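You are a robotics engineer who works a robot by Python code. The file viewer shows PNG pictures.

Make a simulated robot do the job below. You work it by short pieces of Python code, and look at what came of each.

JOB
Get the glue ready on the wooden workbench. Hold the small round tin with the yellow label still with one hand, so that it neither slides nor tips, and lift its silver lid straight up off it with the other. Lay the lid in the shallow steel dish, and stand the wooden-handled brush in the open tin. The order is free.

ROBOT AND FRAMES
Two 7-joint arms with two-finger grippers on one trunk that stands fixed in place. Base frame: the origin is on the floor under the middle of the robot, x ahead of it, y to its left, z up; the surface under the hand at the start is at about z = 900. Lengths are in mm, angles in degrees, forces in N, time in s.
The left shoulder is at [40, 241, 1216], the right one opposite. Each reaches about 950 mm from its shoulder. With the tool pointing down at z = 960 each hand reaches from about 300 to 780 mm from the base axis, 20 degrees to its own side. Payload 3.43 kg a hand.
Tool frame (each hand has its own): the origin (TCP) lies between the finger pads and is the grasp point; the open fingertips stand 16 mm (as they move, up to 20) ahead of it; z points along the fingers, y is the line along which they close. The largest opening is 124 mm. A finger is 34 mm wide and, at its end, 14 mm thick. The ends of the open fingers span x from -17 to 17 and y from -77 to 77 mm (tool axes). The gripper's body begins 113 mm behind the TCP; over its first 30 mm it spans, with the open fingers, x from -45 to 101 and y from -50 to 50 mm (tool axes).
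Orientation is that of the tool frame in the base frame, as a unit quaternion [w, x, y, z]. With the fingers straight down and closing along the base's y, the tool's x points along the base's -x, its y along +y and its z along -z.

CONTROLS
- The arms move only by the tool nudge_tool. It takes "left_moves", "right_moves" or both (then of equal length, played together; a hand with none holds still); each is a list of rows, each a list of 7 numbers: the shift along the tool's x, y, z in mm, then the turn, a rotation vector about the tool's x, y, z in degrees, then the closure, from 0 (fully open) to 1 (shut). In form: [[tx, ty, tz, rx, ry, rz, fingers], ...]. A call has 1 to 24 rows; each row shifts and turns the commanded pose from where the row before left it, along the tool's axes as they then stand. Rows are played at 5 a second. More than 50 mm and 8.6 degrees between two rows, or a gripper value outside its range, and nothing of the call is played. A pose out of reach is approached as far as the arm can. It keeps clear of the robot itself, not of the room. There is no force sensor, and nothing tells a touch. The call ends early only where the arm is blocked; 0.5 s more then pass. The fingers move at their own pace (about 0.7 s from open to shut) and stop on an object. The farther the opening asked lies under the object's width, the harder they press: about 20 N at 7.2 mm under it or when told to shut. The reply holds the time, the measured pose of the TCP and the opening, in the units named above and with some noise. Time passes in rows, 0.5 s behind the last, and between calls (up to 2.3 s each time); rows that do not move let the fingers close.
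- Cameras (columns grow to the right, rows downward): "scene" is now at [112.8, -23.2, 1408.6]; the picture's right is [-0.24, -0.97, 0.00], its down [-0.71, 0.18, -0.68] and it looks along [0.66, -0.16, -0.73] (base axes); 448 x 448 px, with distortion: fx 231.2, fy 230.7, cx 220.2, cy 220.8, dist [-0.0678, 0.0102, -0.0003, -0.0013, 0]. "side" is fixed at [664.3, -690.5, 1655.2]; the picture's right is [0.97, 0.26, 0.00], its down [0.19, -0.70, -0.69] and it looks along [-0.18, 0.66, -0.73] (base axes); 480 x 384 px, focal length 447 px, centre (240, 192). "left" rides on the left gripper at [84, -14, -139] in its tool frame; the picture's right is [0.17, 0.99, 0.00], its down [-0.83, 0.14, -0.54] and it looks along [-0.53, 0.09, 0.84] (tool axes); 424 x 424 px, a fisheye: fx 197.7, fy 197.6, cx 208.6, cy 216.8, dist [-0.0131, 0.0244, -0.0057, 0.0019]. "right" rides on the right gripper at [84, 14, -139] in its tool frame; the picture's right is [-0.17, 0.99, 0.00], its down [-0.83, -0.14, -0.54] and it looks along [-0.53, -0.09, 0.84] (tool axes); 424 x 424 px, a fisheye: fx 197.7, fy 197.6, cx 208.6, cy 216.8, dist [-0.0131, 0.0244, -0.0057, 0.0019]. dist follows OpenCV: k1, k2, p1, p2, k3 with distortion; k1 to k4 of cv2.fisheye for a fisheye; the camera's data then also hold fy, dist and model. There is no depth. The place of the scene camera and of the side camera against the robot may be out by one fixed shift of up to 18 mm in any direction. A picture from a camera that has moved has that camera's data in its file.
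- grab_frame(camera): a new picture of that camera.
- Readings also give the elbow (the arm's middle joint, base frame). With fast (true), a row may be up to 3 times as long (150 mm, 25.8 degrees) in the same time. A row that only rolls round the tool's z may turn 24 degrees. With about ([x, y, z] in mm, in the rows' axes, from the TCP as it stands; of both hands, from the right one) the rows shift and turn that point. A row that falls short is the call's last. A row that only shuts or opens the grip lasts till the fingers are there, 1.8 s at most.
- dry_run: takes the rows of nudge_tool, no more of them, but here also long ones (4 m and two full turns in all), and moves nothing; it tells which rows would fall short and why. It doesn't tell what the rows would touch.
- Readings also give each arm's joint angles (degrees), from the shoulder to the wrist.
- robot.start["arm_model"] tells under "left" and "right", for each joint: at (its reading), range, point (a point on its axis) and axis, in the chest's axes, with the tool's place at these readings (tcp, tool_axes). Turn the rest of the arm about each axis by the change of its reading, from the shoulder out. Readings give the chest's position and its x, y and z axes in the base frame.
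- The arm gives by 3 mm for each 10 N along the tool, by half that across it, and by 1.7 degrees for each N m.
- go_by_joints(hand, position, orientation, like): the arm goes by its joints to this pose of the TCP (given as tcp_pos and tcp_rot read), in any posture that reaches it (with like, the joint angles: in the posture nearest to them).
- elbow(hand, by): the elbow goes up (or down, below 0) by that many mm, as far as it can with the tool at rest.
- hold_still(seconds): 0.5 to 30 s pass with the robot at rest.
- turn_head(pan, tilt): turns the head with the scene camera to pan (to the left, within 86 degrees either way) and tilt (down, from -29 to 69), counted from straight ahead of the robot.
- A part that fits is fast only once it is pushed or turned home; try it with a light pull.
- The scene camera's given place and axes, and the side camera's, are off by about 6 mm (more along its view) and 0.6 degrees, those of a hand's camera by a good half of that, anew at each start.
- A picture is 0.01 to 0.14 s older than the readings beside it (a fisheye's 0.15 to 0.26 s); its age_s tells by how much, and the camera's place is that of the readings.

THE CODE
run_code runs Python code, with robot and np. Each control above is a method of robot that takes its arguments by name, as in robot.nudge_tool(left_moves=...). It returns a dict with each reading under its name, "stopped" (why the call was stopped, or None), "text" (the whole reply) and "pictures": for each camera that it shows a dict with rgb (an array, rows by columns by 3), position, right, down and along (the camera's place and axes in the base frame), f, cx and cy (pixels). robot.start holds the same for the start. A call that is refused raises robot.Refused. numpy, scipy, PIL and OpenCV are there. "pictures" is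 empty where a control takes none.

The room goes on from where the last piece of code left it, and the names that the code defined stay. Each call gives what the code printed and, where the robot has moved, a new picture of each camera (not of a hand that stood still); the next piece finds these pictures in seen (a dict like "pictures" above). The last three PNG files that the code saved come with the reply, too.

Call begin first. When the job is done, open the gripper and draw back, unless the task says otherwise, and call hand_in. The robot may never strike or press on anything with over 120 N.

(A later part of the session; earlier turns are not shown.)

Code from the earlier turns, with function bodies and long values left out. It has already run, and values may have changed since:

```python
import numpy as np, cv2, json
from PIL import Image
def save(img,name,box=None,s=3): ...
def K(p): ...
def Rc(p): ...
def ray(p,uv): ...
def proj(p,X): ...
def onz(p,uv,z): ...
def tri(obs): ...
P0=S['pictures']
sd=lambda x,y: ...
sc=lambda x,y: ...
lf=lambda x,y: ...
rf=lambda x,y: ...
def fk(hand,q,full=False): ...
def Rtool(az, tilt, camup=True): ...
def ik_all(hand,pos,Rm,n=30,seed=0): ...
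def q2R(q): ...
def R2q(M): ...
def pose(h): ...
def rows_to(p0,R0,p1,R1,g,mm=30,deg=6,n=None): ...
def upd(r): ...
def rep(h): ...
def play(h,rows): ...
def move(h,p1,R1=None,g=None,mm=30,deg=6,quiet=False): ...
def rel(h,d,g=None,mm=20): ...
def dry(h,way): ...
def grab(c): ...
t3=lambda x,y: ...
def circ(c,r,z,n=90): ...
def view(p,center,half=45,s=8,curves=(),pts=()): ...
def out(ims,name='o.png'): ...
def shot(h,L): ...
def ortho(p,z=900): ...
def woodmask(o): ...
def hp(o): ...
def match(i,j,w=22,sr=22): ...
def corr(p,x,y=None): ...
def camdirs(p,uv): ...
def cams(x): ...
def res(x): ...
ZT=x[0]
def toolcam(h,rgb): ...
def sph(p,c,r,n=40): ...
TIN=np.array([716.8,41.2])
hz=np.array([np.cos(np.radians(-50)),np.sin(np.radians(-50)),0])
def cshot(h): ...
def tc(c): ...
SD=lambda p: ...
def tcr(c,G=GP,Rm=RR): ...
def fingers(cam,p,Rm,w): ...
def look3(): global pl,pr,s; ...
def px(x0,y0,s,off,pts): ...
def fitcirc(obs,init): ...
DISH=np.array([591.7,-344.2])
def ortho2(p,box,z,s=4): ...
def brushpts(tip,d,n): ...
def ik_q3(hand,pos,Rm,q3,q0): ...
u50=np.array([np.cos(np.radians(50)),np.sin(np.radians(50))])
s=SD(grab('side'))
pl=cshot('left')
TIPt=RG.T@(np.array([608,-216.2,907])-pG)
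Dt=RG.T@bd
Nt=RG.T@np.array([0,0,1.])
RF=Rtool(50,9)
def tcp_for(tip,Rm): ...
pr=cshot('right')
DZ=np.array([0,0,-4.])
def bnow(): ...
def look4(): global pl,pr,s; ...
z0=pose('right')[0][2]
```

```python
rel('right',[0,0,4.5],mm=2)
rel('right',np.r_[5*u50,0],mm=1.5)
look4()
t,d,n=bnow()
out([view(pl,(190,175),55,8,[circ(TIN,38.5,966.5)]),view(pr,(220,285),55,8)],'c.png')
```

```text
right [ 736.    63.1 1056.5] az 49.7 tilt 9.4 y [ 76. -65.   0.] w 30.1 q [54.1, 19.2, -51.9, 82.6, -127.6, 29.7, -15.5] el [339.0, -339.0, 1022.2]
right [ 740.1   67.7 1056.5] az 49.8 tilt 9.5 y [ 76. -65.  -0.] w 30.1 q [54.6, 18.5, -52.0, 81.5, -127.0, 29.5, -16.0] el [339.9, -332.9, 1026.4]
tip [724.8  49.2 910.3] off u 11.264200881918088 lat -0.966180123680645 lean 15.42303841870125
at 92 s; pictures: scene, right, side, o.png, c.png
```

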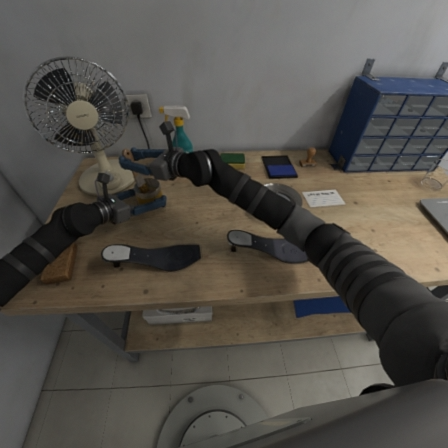

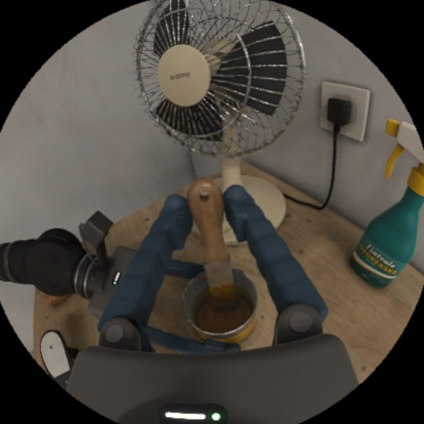

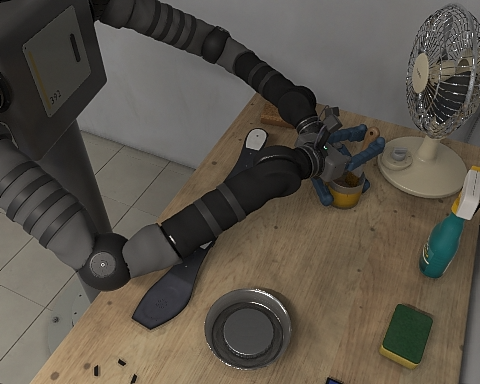

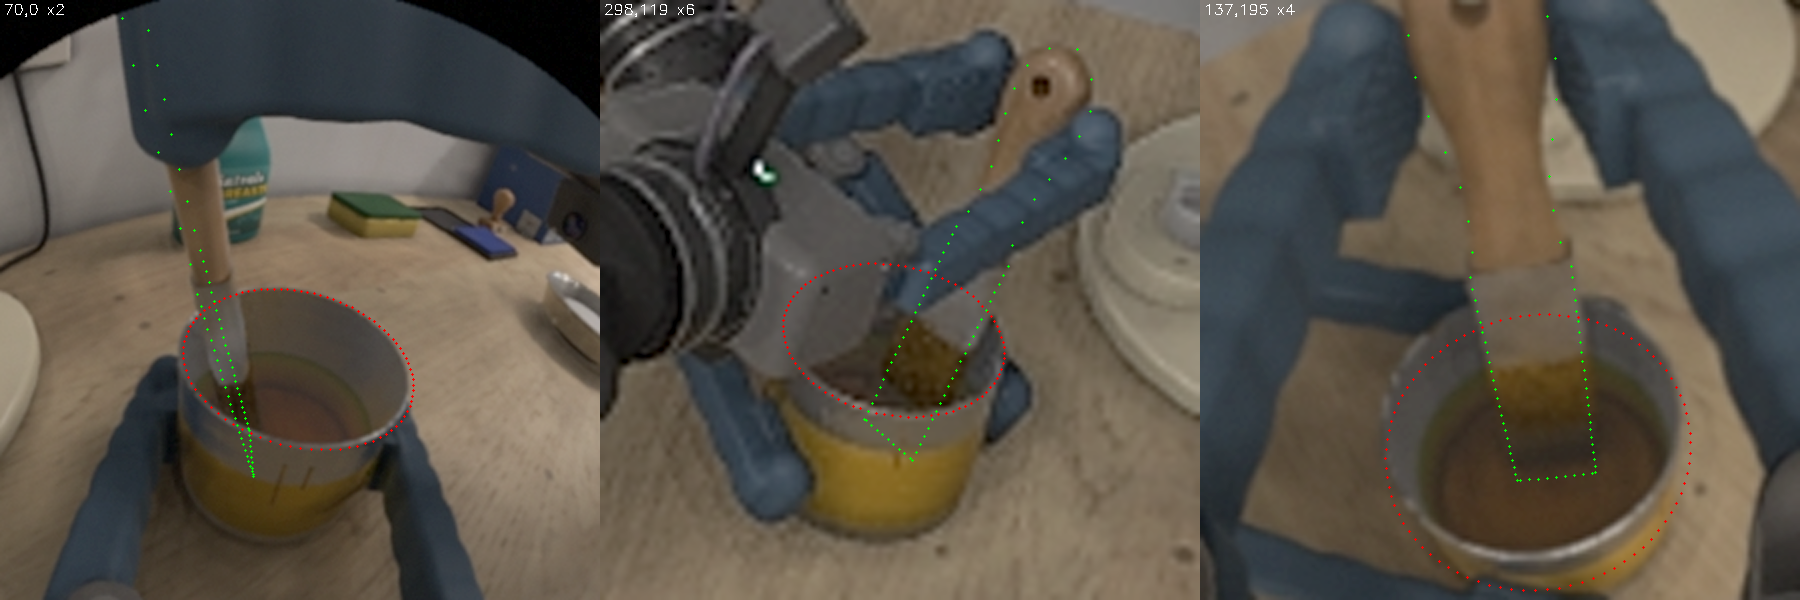

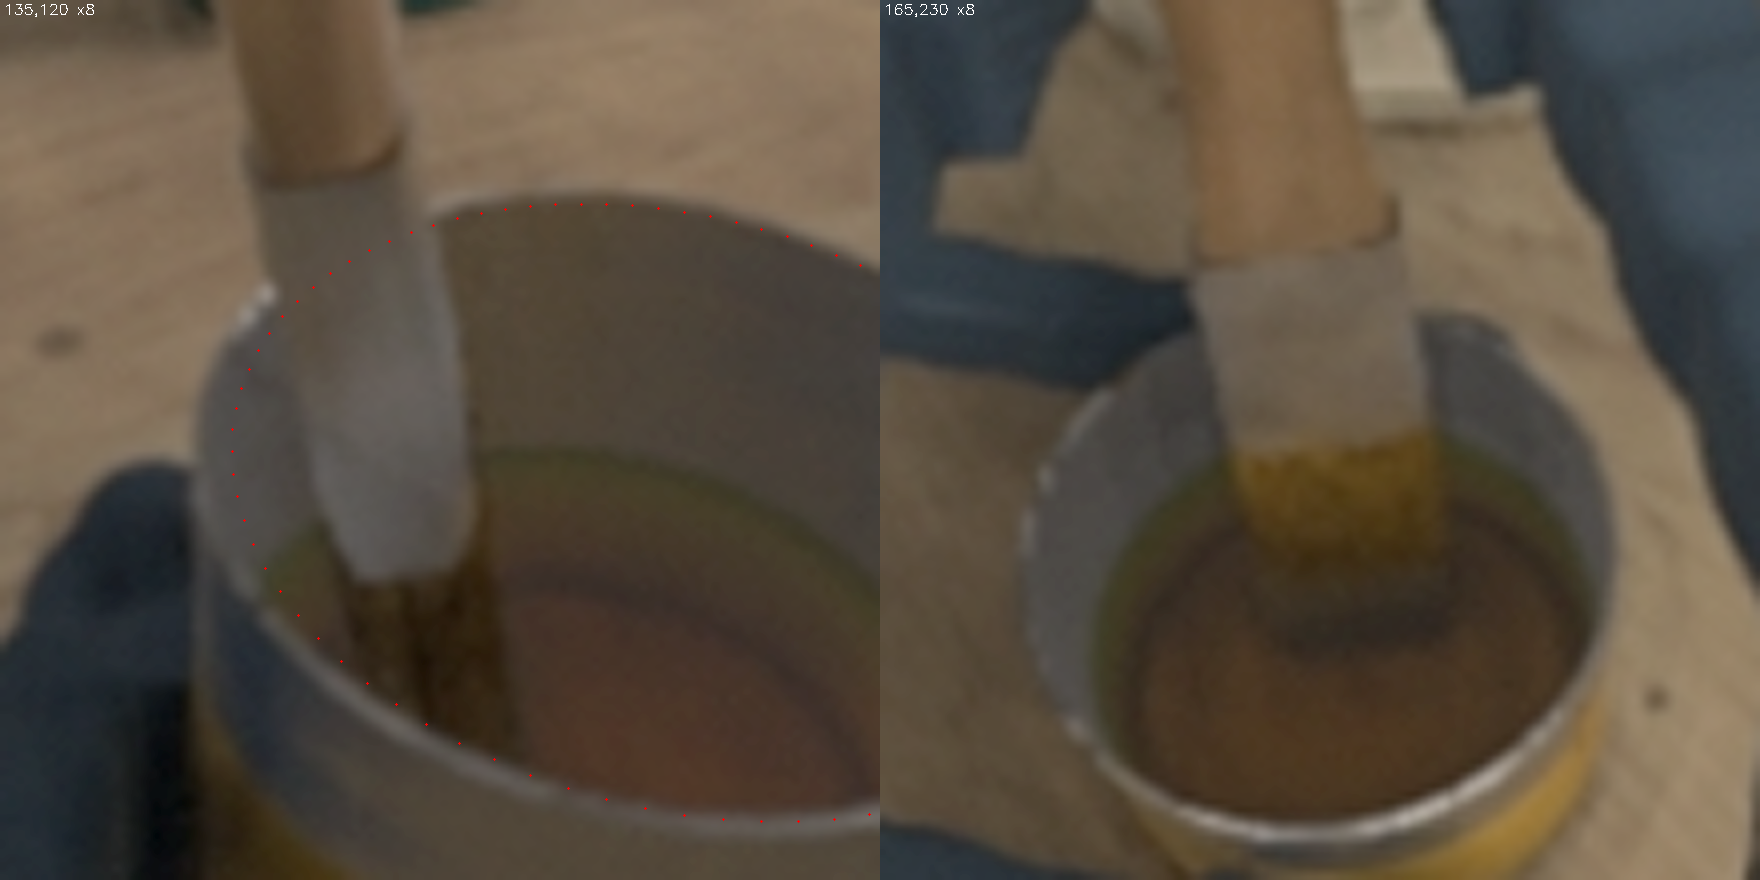

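```python
ims=[view(pl,(180,175),36,8)]; ims2=[view(pr,(220,285),36,8)]
for i in range(2):
    rel('right',np.r_[2.5*u50,0],mm=1.25); upd(robot.hold_still(seconds=0.5))
    pl=cshot('left'); pr=cshot('right'); ims.append(view(pl,(180,175),36,8)); ims2.append(view(pr,(220,285),36,8))
Image.fromarray(np.vstack([np.hstack(ims),np.hstack(ims2)])).save('c.png')
t,d,n=bnow(); print(t,(t[:2]-TIN)@u50)
```

```text
right [ 742.1   67.5 1057.7] az 49.8 tilt 9.5 y [ 76. -65.  -0.] w 30.1 q [54.7, 18.4, -52.1, 81.2, -126.8, 29.4, -16.2] el [340.9, -334.9, 1024.6]
right [ 742.7   71.1 1056. ] az 49.8 tilt 9.1 y [ 76. -64.   0.] w 30.1 q [54.7, 17.8, -52.2, 80.4, -126.4, 28.6, -16.7] el [340.1, -327.4, 1024.3]
[728.5  53.6 909.4] 17.045842577877764
at 95 s; pictures: scene, right, side, c.png
```

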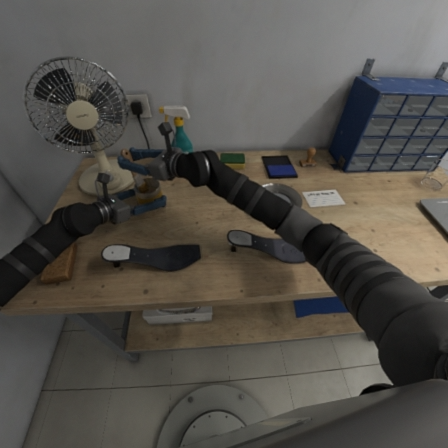

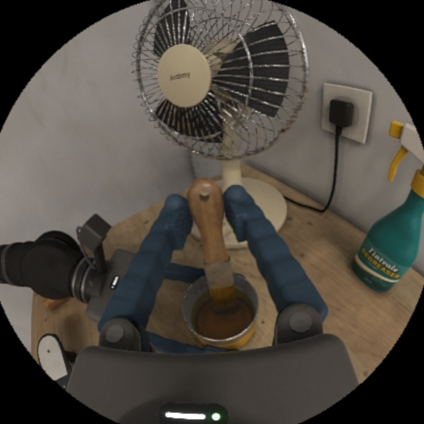

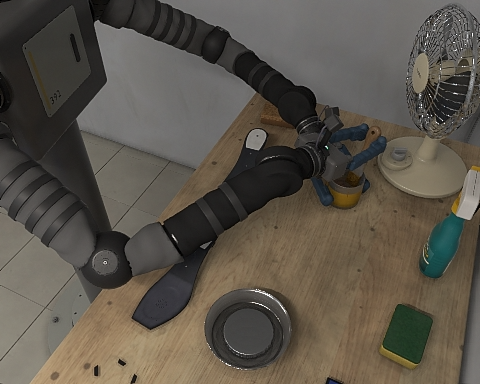

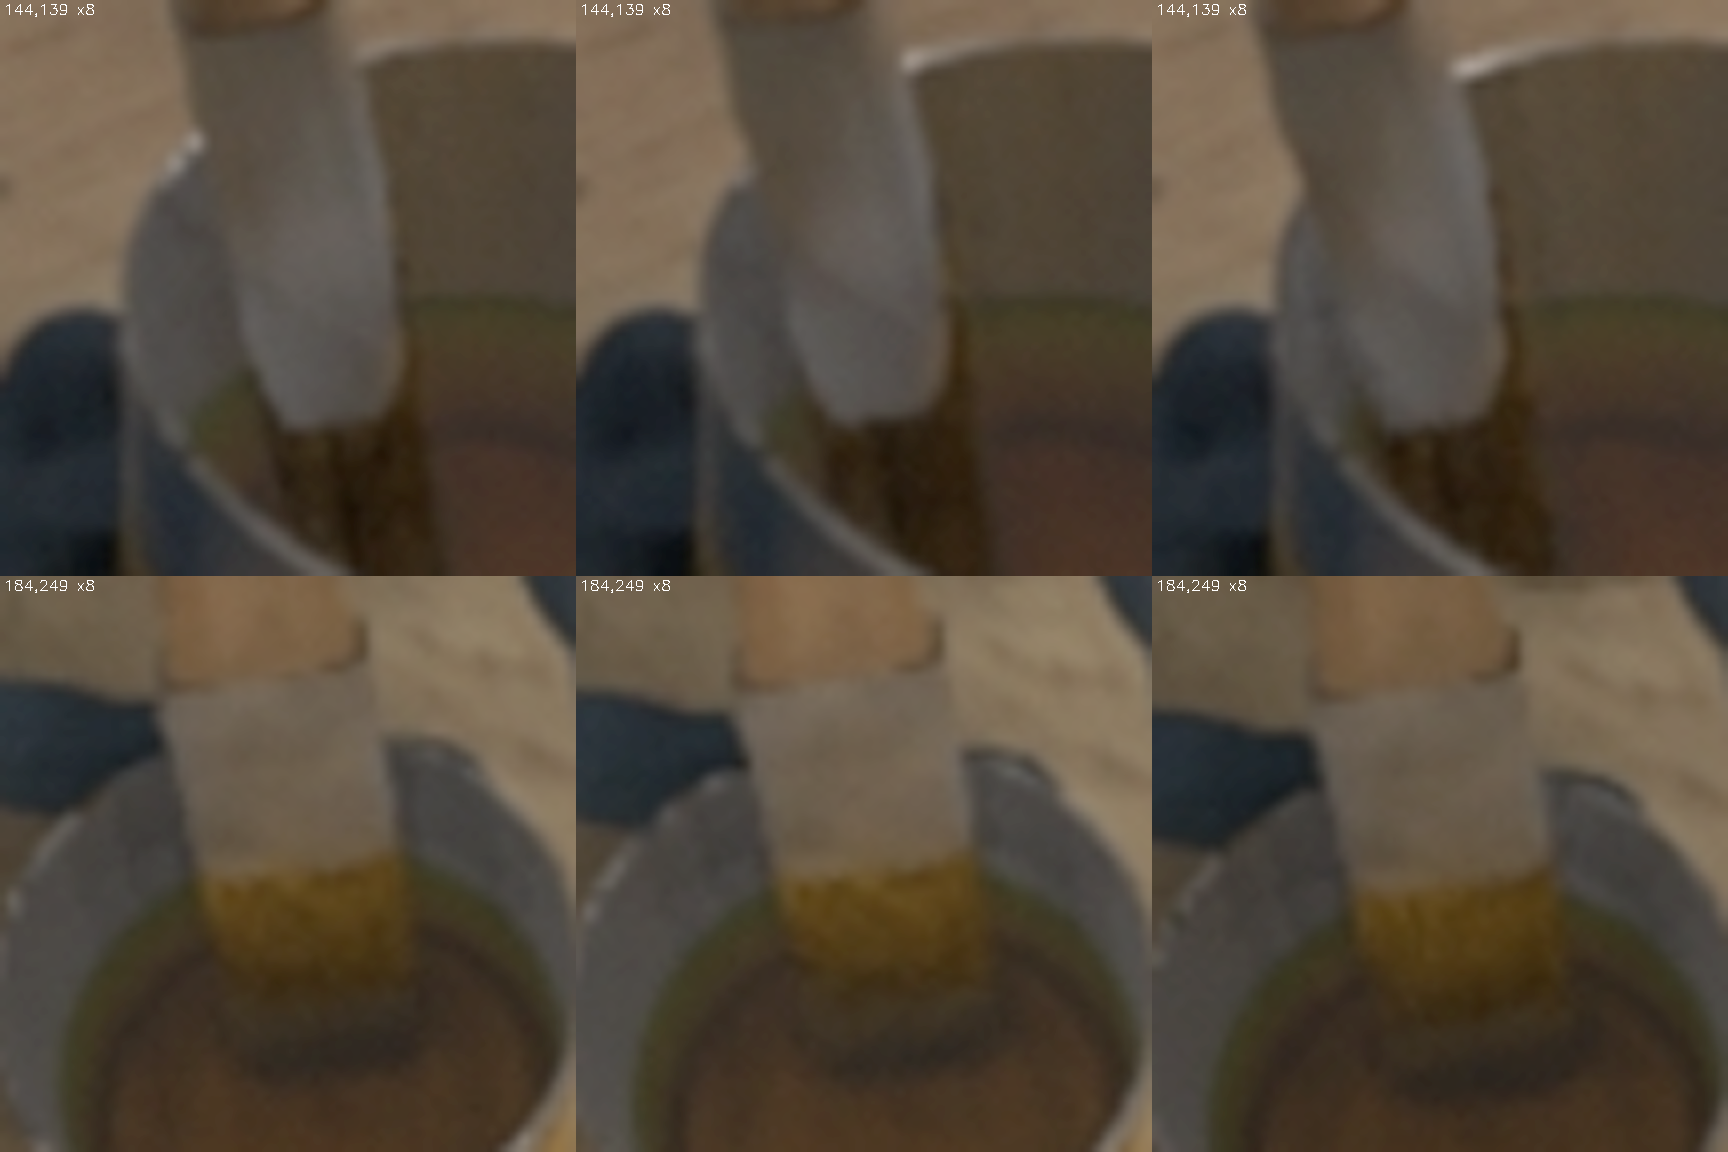

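```python
rel('right',np.r_[-0.7*u50,-2],mm=1)
play('right',[[0,0,0,0,0,0,1-w_/124] for w_ in (22,26,30,34,34,38,42,46,46)]); rep('right')
upd(robot.hold_still(seconds=1.0))
look4()
```

```text
right [ 742.6   71.1 1055.5] az 49.8 tilt 8.9 y [ 76. -64.   0.] w 30.1 q [54.5, 17.9, -52.2, 80.5, -126.0, 28.2, -17.0] el [340.9, -329.9, 1024.1]
right [ 742.1   71.  1055.1] az 50.0 tilt 9.2 y [ 77. -64.  -0.] w 46.4 q [54.5, 17.9, -52.1, 80.6, -126.1, 28.6, -16.7] el [340.9, -329.9, 1024.1]
tip [727.   53.4 908.7] off u 15.926269603887702 lat 0.055966511822158935 lean 15.068832903558182
at 99 s; pictures: scene, right, side, o.png
```

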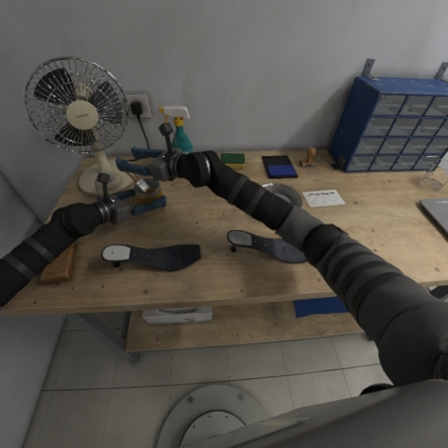

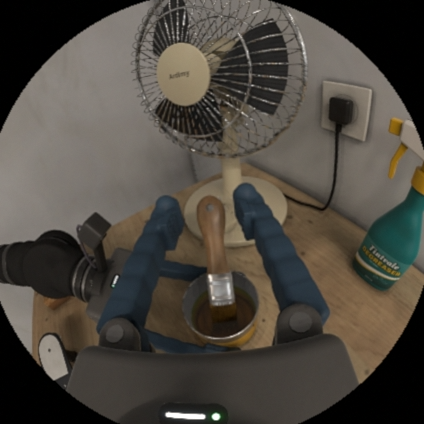

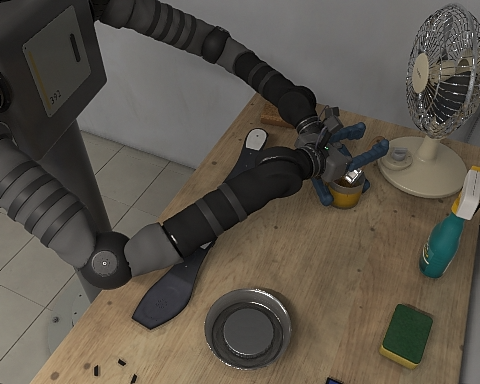

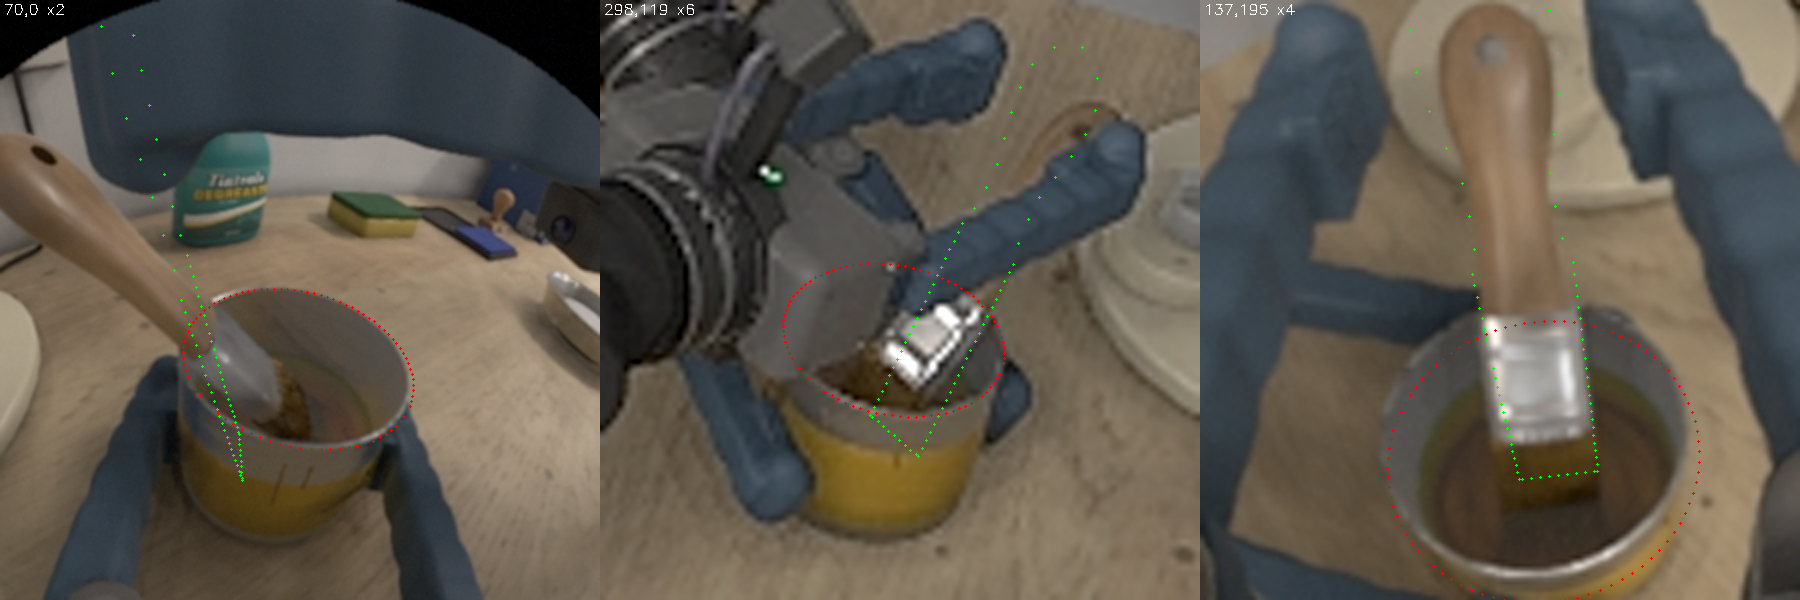

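```python
rel('right',np.r_[-25*u50,25],mm=8)
rel('right',np.r_[-40*u50,40]+[20,-30,0],mm=15)
move('right',(660,-150,1140),Rtool(50,35),g=0,mm=25,deg=5)
pr=cshot('right'); pl=cshot('left'); s=SD(grab('side'))
out([view(pl,(170,160),120,3),view(s,(*(TIN+20*u50),975),45,8),view(pr,(*(TIN+20*u50),975),45,8)])
print(proj(s,(*(TIN+20*u50),975)))
```

```text
right [ 725.7   50.4 1079.7] az 49.8 tilt 9.1 y [ 76. -65.  -0.] w 46.4 q [54.2, 21.5, -50.3, 87.0, -129.8, 32.6, -12.9] el [335.0, -353.0, 1023.2]
right [ 719.6   -7.9 1120.1] az 49.8 tilt 9.1 y [ 76. -65.  -0.] w 46.4 q [56.3, 29.3, -48.2, 92.4, -122.5, 36.2, -15.6] el [327.3, -396.6, 1051.4]
right [ 661.8 -150.8 1142.7] az 50.0 tilt 34.9 y [ 77. -64.   0.] w 123.8 q [72.0, 48.7, -53.9, 99.2, -113.0, 69.1, -24.6] el [292.7, -500.2, 1151.9]
[353.7 168.5]
at 104 s; pictures: scene, right, side
```

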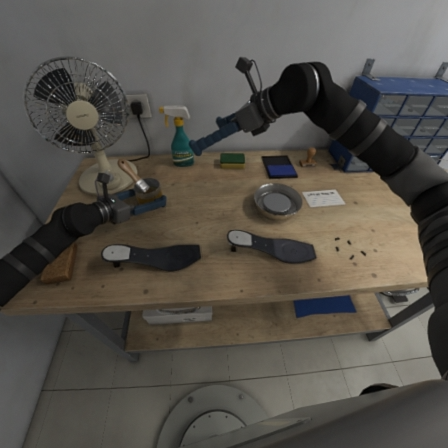

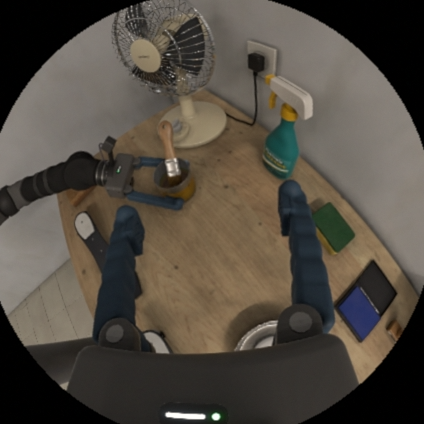

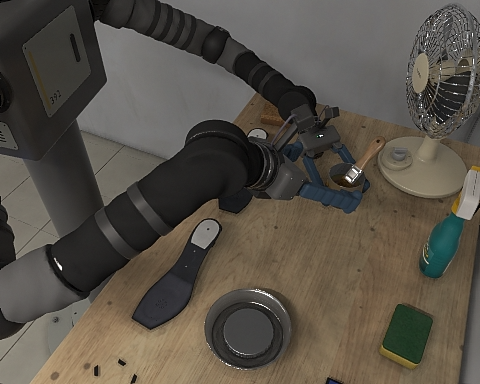

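```python
out([view(pl,(170,160),120,3),view(s,(*(TIN+20*u50),975),45,8),view(pr,(*(TIN+20*u50),975),45,8)],'e.png')
```

```text
at 104 s; pictures: none, as the robot has not moved
```

View /workdir/runs/start0/e.png

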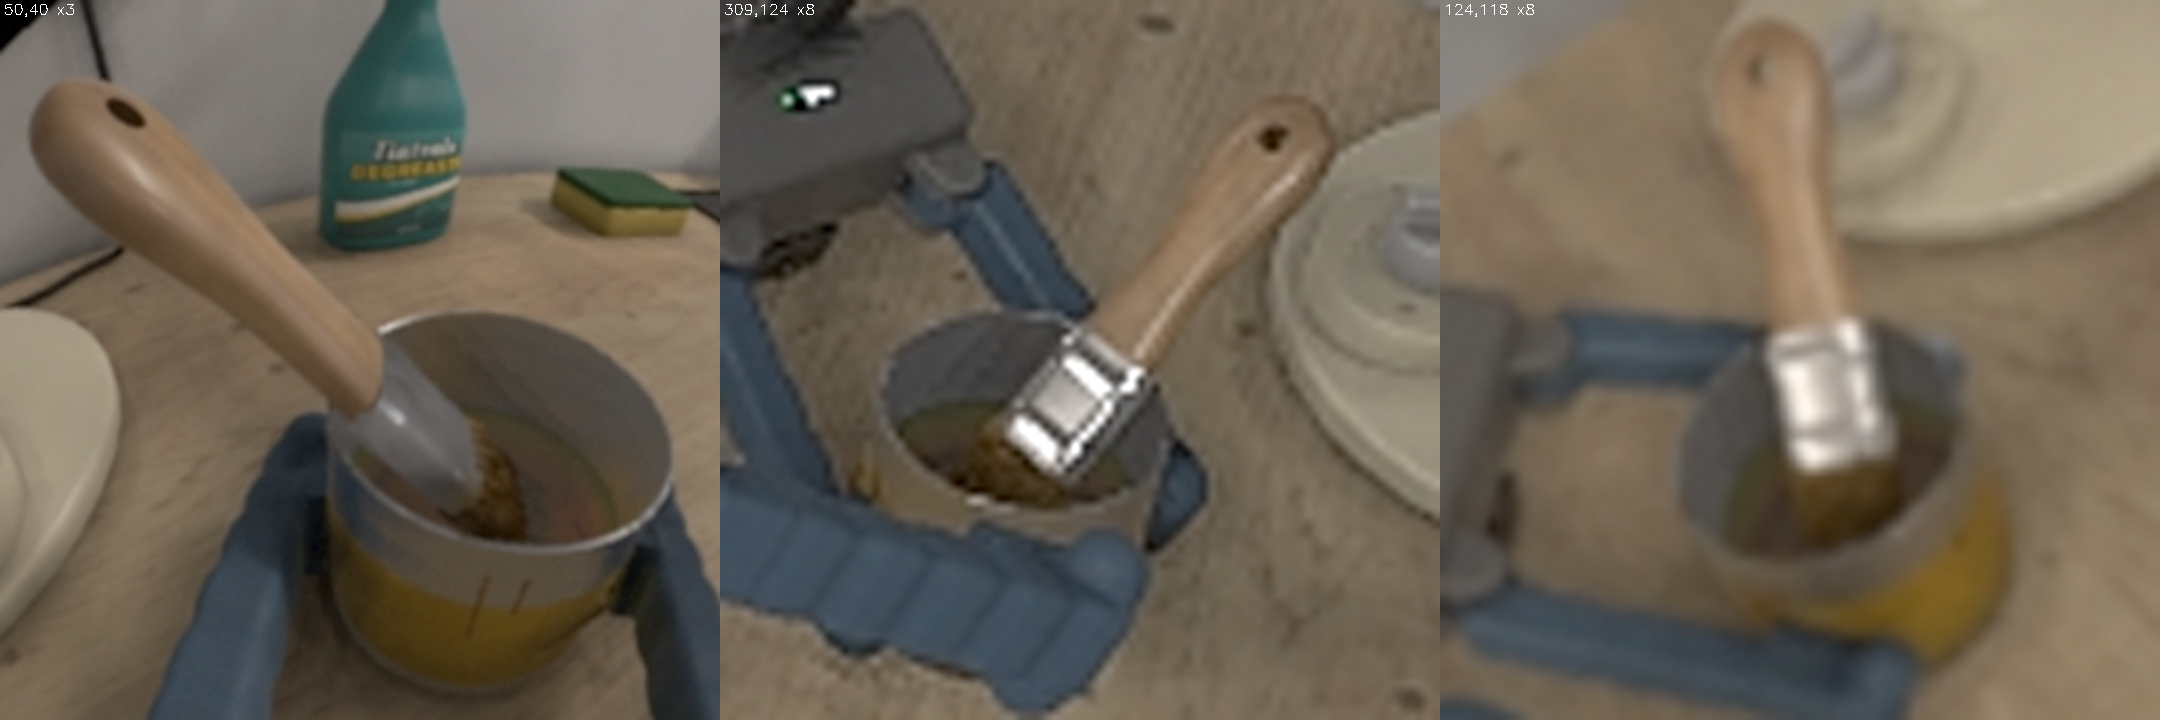

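```python
a=lambda x,y:px(50,40,3,0,[(x,y)])[0]; b=lambda x,y:px(309,124,8,720,[(x,y)])[0]; c_=lambda x,y:px(124,118,8,1440,[(x,y)])[0]
h1,e=tri([(pl,a(126,113)),(s,b(1273,138)),(pr,c_(1760,68))]);print(h1,e)
h2,e=tri([(s,b(1028,450)),(pr,c_(1843,466)),(pl,a(478,455))]);print(h2,e)
d=h1-h2;L=np.linalg.norm(d);d/=L;print(L,np.degrees(np.arccos(d[2])),np.degrees(np.arctan2(d[1],d[0])))
tip=h2-55*d;print(tip,tip[:2]-TIN)
```

```text
[ 767.8   98.  1029.8] [array([0.9, 0.6]), array([ 0.3, -0.2]), array([-0.1,  0.1])]
[721.5  43.7 948.8] [array([0.1, 0.4]), array([-0.3, -0.3]), array([0.6, 0.2])]
107.95055137361963 41.38160693953564 49.57413336936303
[697.9  16.  907.5] [-18.9 -25.2]
at 104 s; pictures: none, as the robot has not moved
```

```python
rel('left',(0,0,1.8))
play('left',[[0,0,0,0,0,0,1-w_/124] for w_ in (72,76,80,84,90,98,108,108)]); rep('left')
rel('left',-hz*30+[0,0,3],mm=8)
rel('left',-hz*70+[0,0,30],mm=15)
move('left',(590,190,1060),Rtool(-50,38),g=0,mm=20,deg=4)
move('right',(560,-250,1150),Rtool(35,55),g=0,mm=25,deg=5)
upd(robot.hold_still(seconds=3))
pr=cshot('right'); pl=cshot('left'); s=SD(grab('side')); scn=grab('scene')
cv=[circ(TIN,40,966.5),circ(TIN,40,ZT)]
out([view(pl,(*TIN,960),60,5,cv),view(s,(*TIN,960),50,6,cv),view(s,(*DISH,915),50,6,[circ(DISH,74.5,935)])],'e.png')
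out([cv2.resize(np.clip(cv2.absdiff(s['rgb'],P0['side']['rgb']).astype(int)*3,0,255).astype(np.uint8),(960,768)),cv2.resize(np.clip(cv2.absdiff(scn['rgb'],P0['scene']['rgb']).astype(int)*3,0,255).astype(np.uint8),(768,768))],'d.png')
```

```text
left [718.6  42.  925.3] az -50.2 tilt 19.7 y [-77. -64.   0.] w 79.4 q [51.2, 32.7, -61.3, 81.6, -103.7, 25.2, -32.7] el [301.5, 415.5, 1025.8]
left [718.1  40.3 926.1] az -50.3 tilt 19.8 y [-77. -64.   0.] w 107.8 q [51.1, 32.7, -61.4, 81.7, -104.0, 25.1, -32.4] el [301.5, 415.5, 1025.8]
left [700.6  65.2 926.9] az -50.2 tilt 19.7 y [-77. -64.   0.] w 107.8 q [49.4, 37.2, -60.6, 86.6, -103.9, 25.0, -31.5] el [282.9, 440.1, 1025.2]
left [656.4 120.  959.2] az -50.1 tilt 19.9 y [-77. -64.   0.] w 107.8 q [46.8, 48.6, -57.8, 99.0, -103.7, 26.1, -27.7] el [239.9, 499.6, 1049.2]
left [ 589.   188.5 1059.9] az -49.7 tilt 37.8 y [-76. -65.   0.] w 124.0 q [64.2, 62.6, -58.8, 113.8, -110.4, 58.1, -18.8] el [221.0, 553.1, 1146.4]
right [ 557.8 -251.7 1146.9] az 35.3 tilt 54.7 y [ 58. -82.  -0.] w 123.8 q [83.7, 62.7, -59.9, 114.2, -120.9, 95.1, -12.8] el [231.8, -552.1, 1211.2]
at 117 s; pictures: scene, right, left, side, e.png, d.png
```

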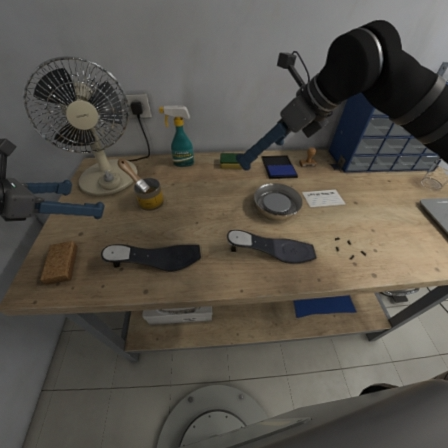

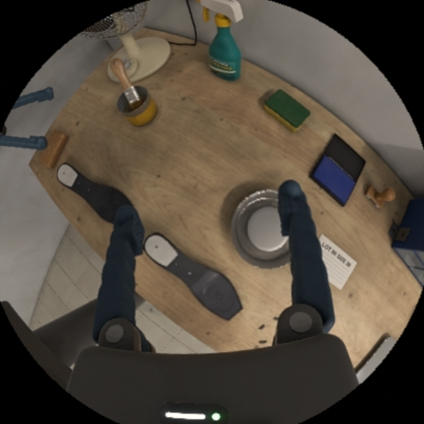

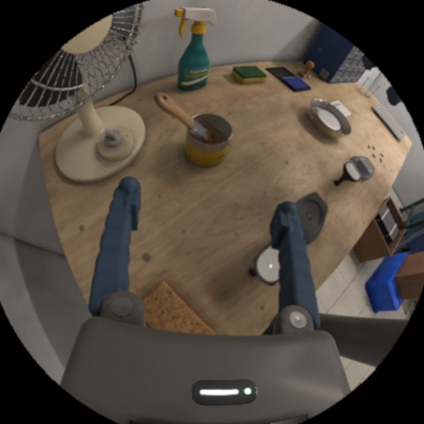

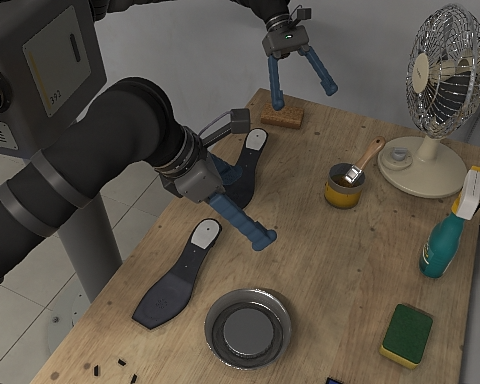

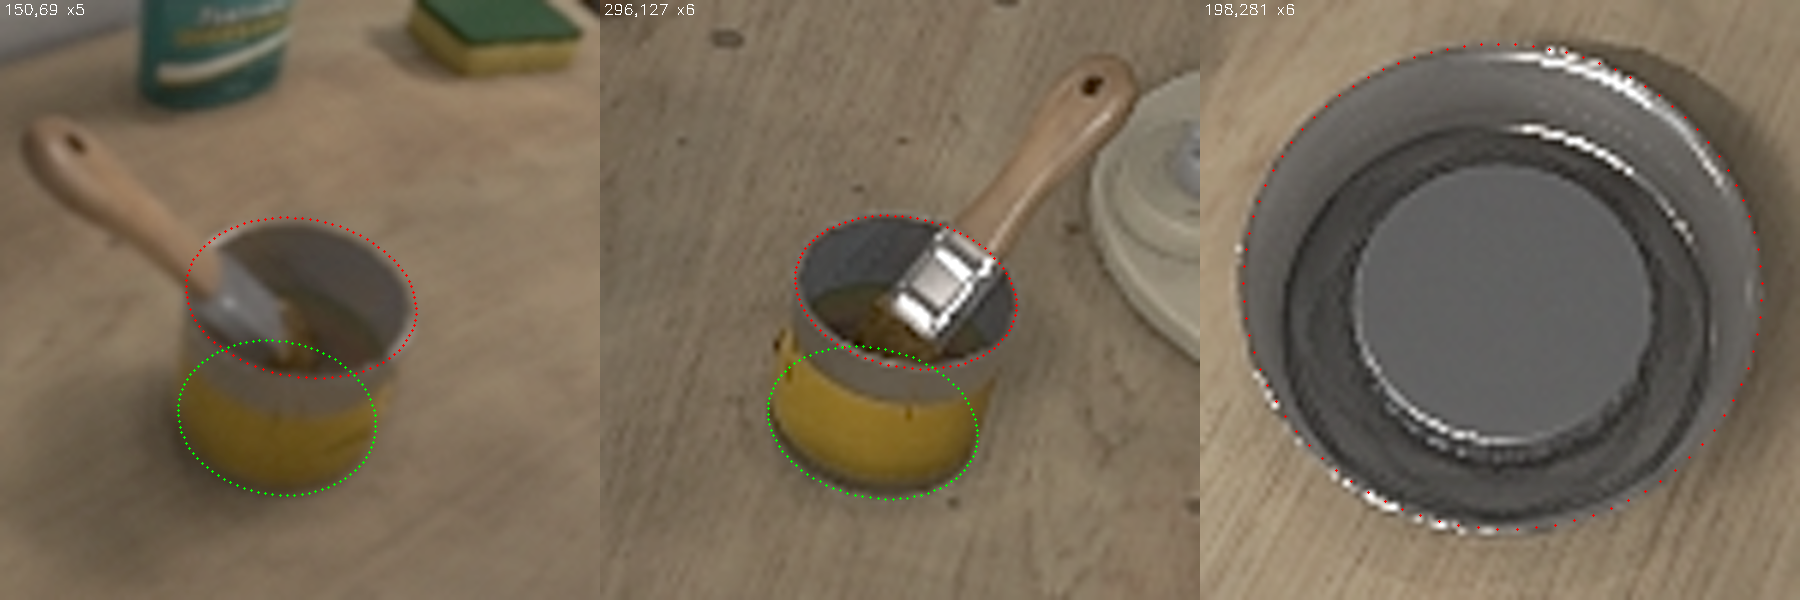

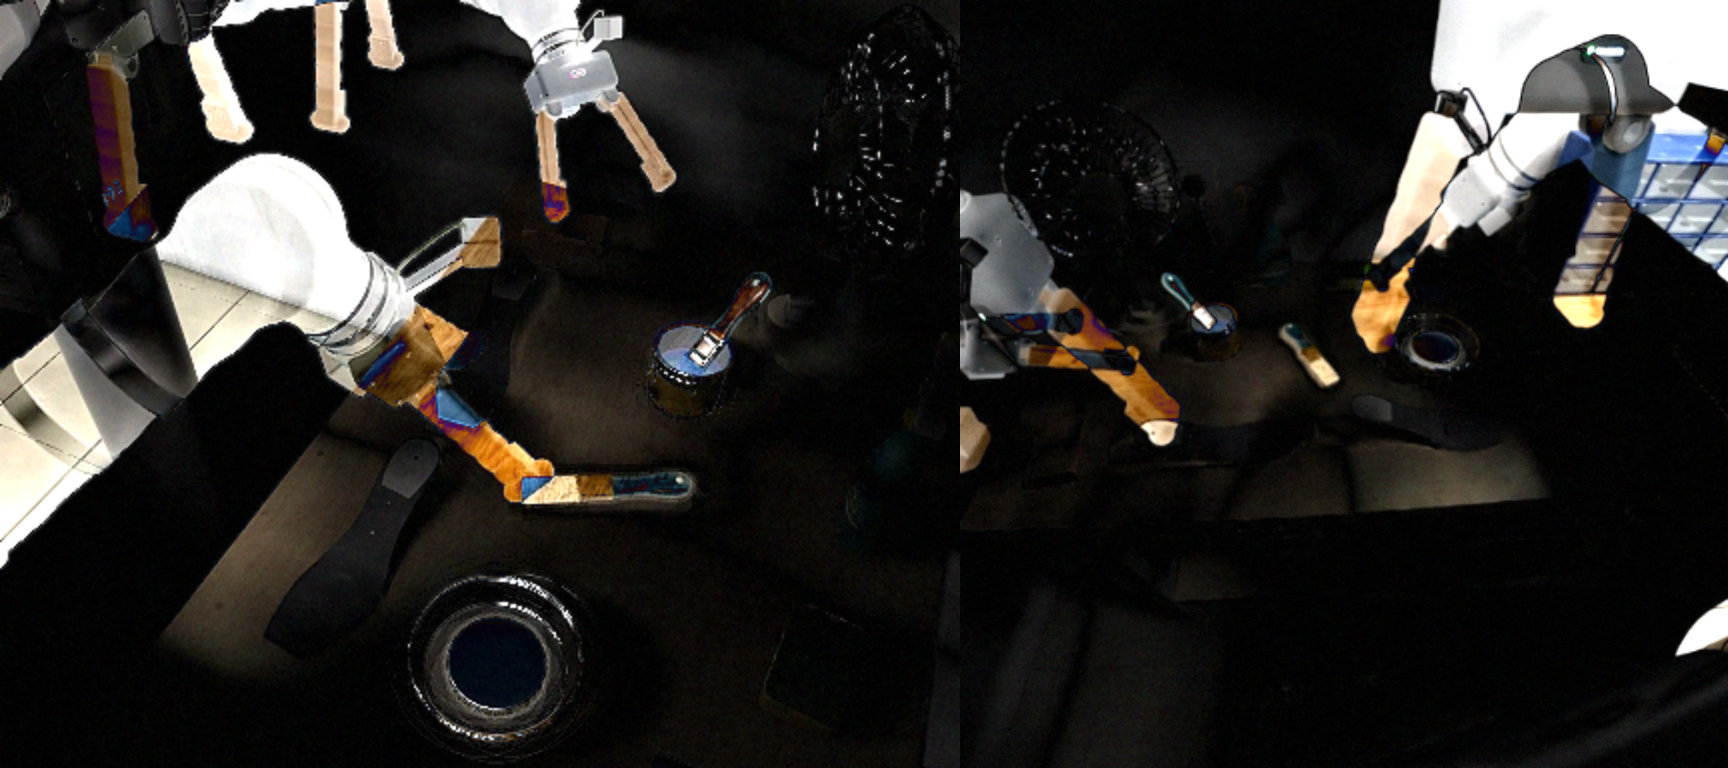

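Request:
hand_in()

```text
Handed in.
```

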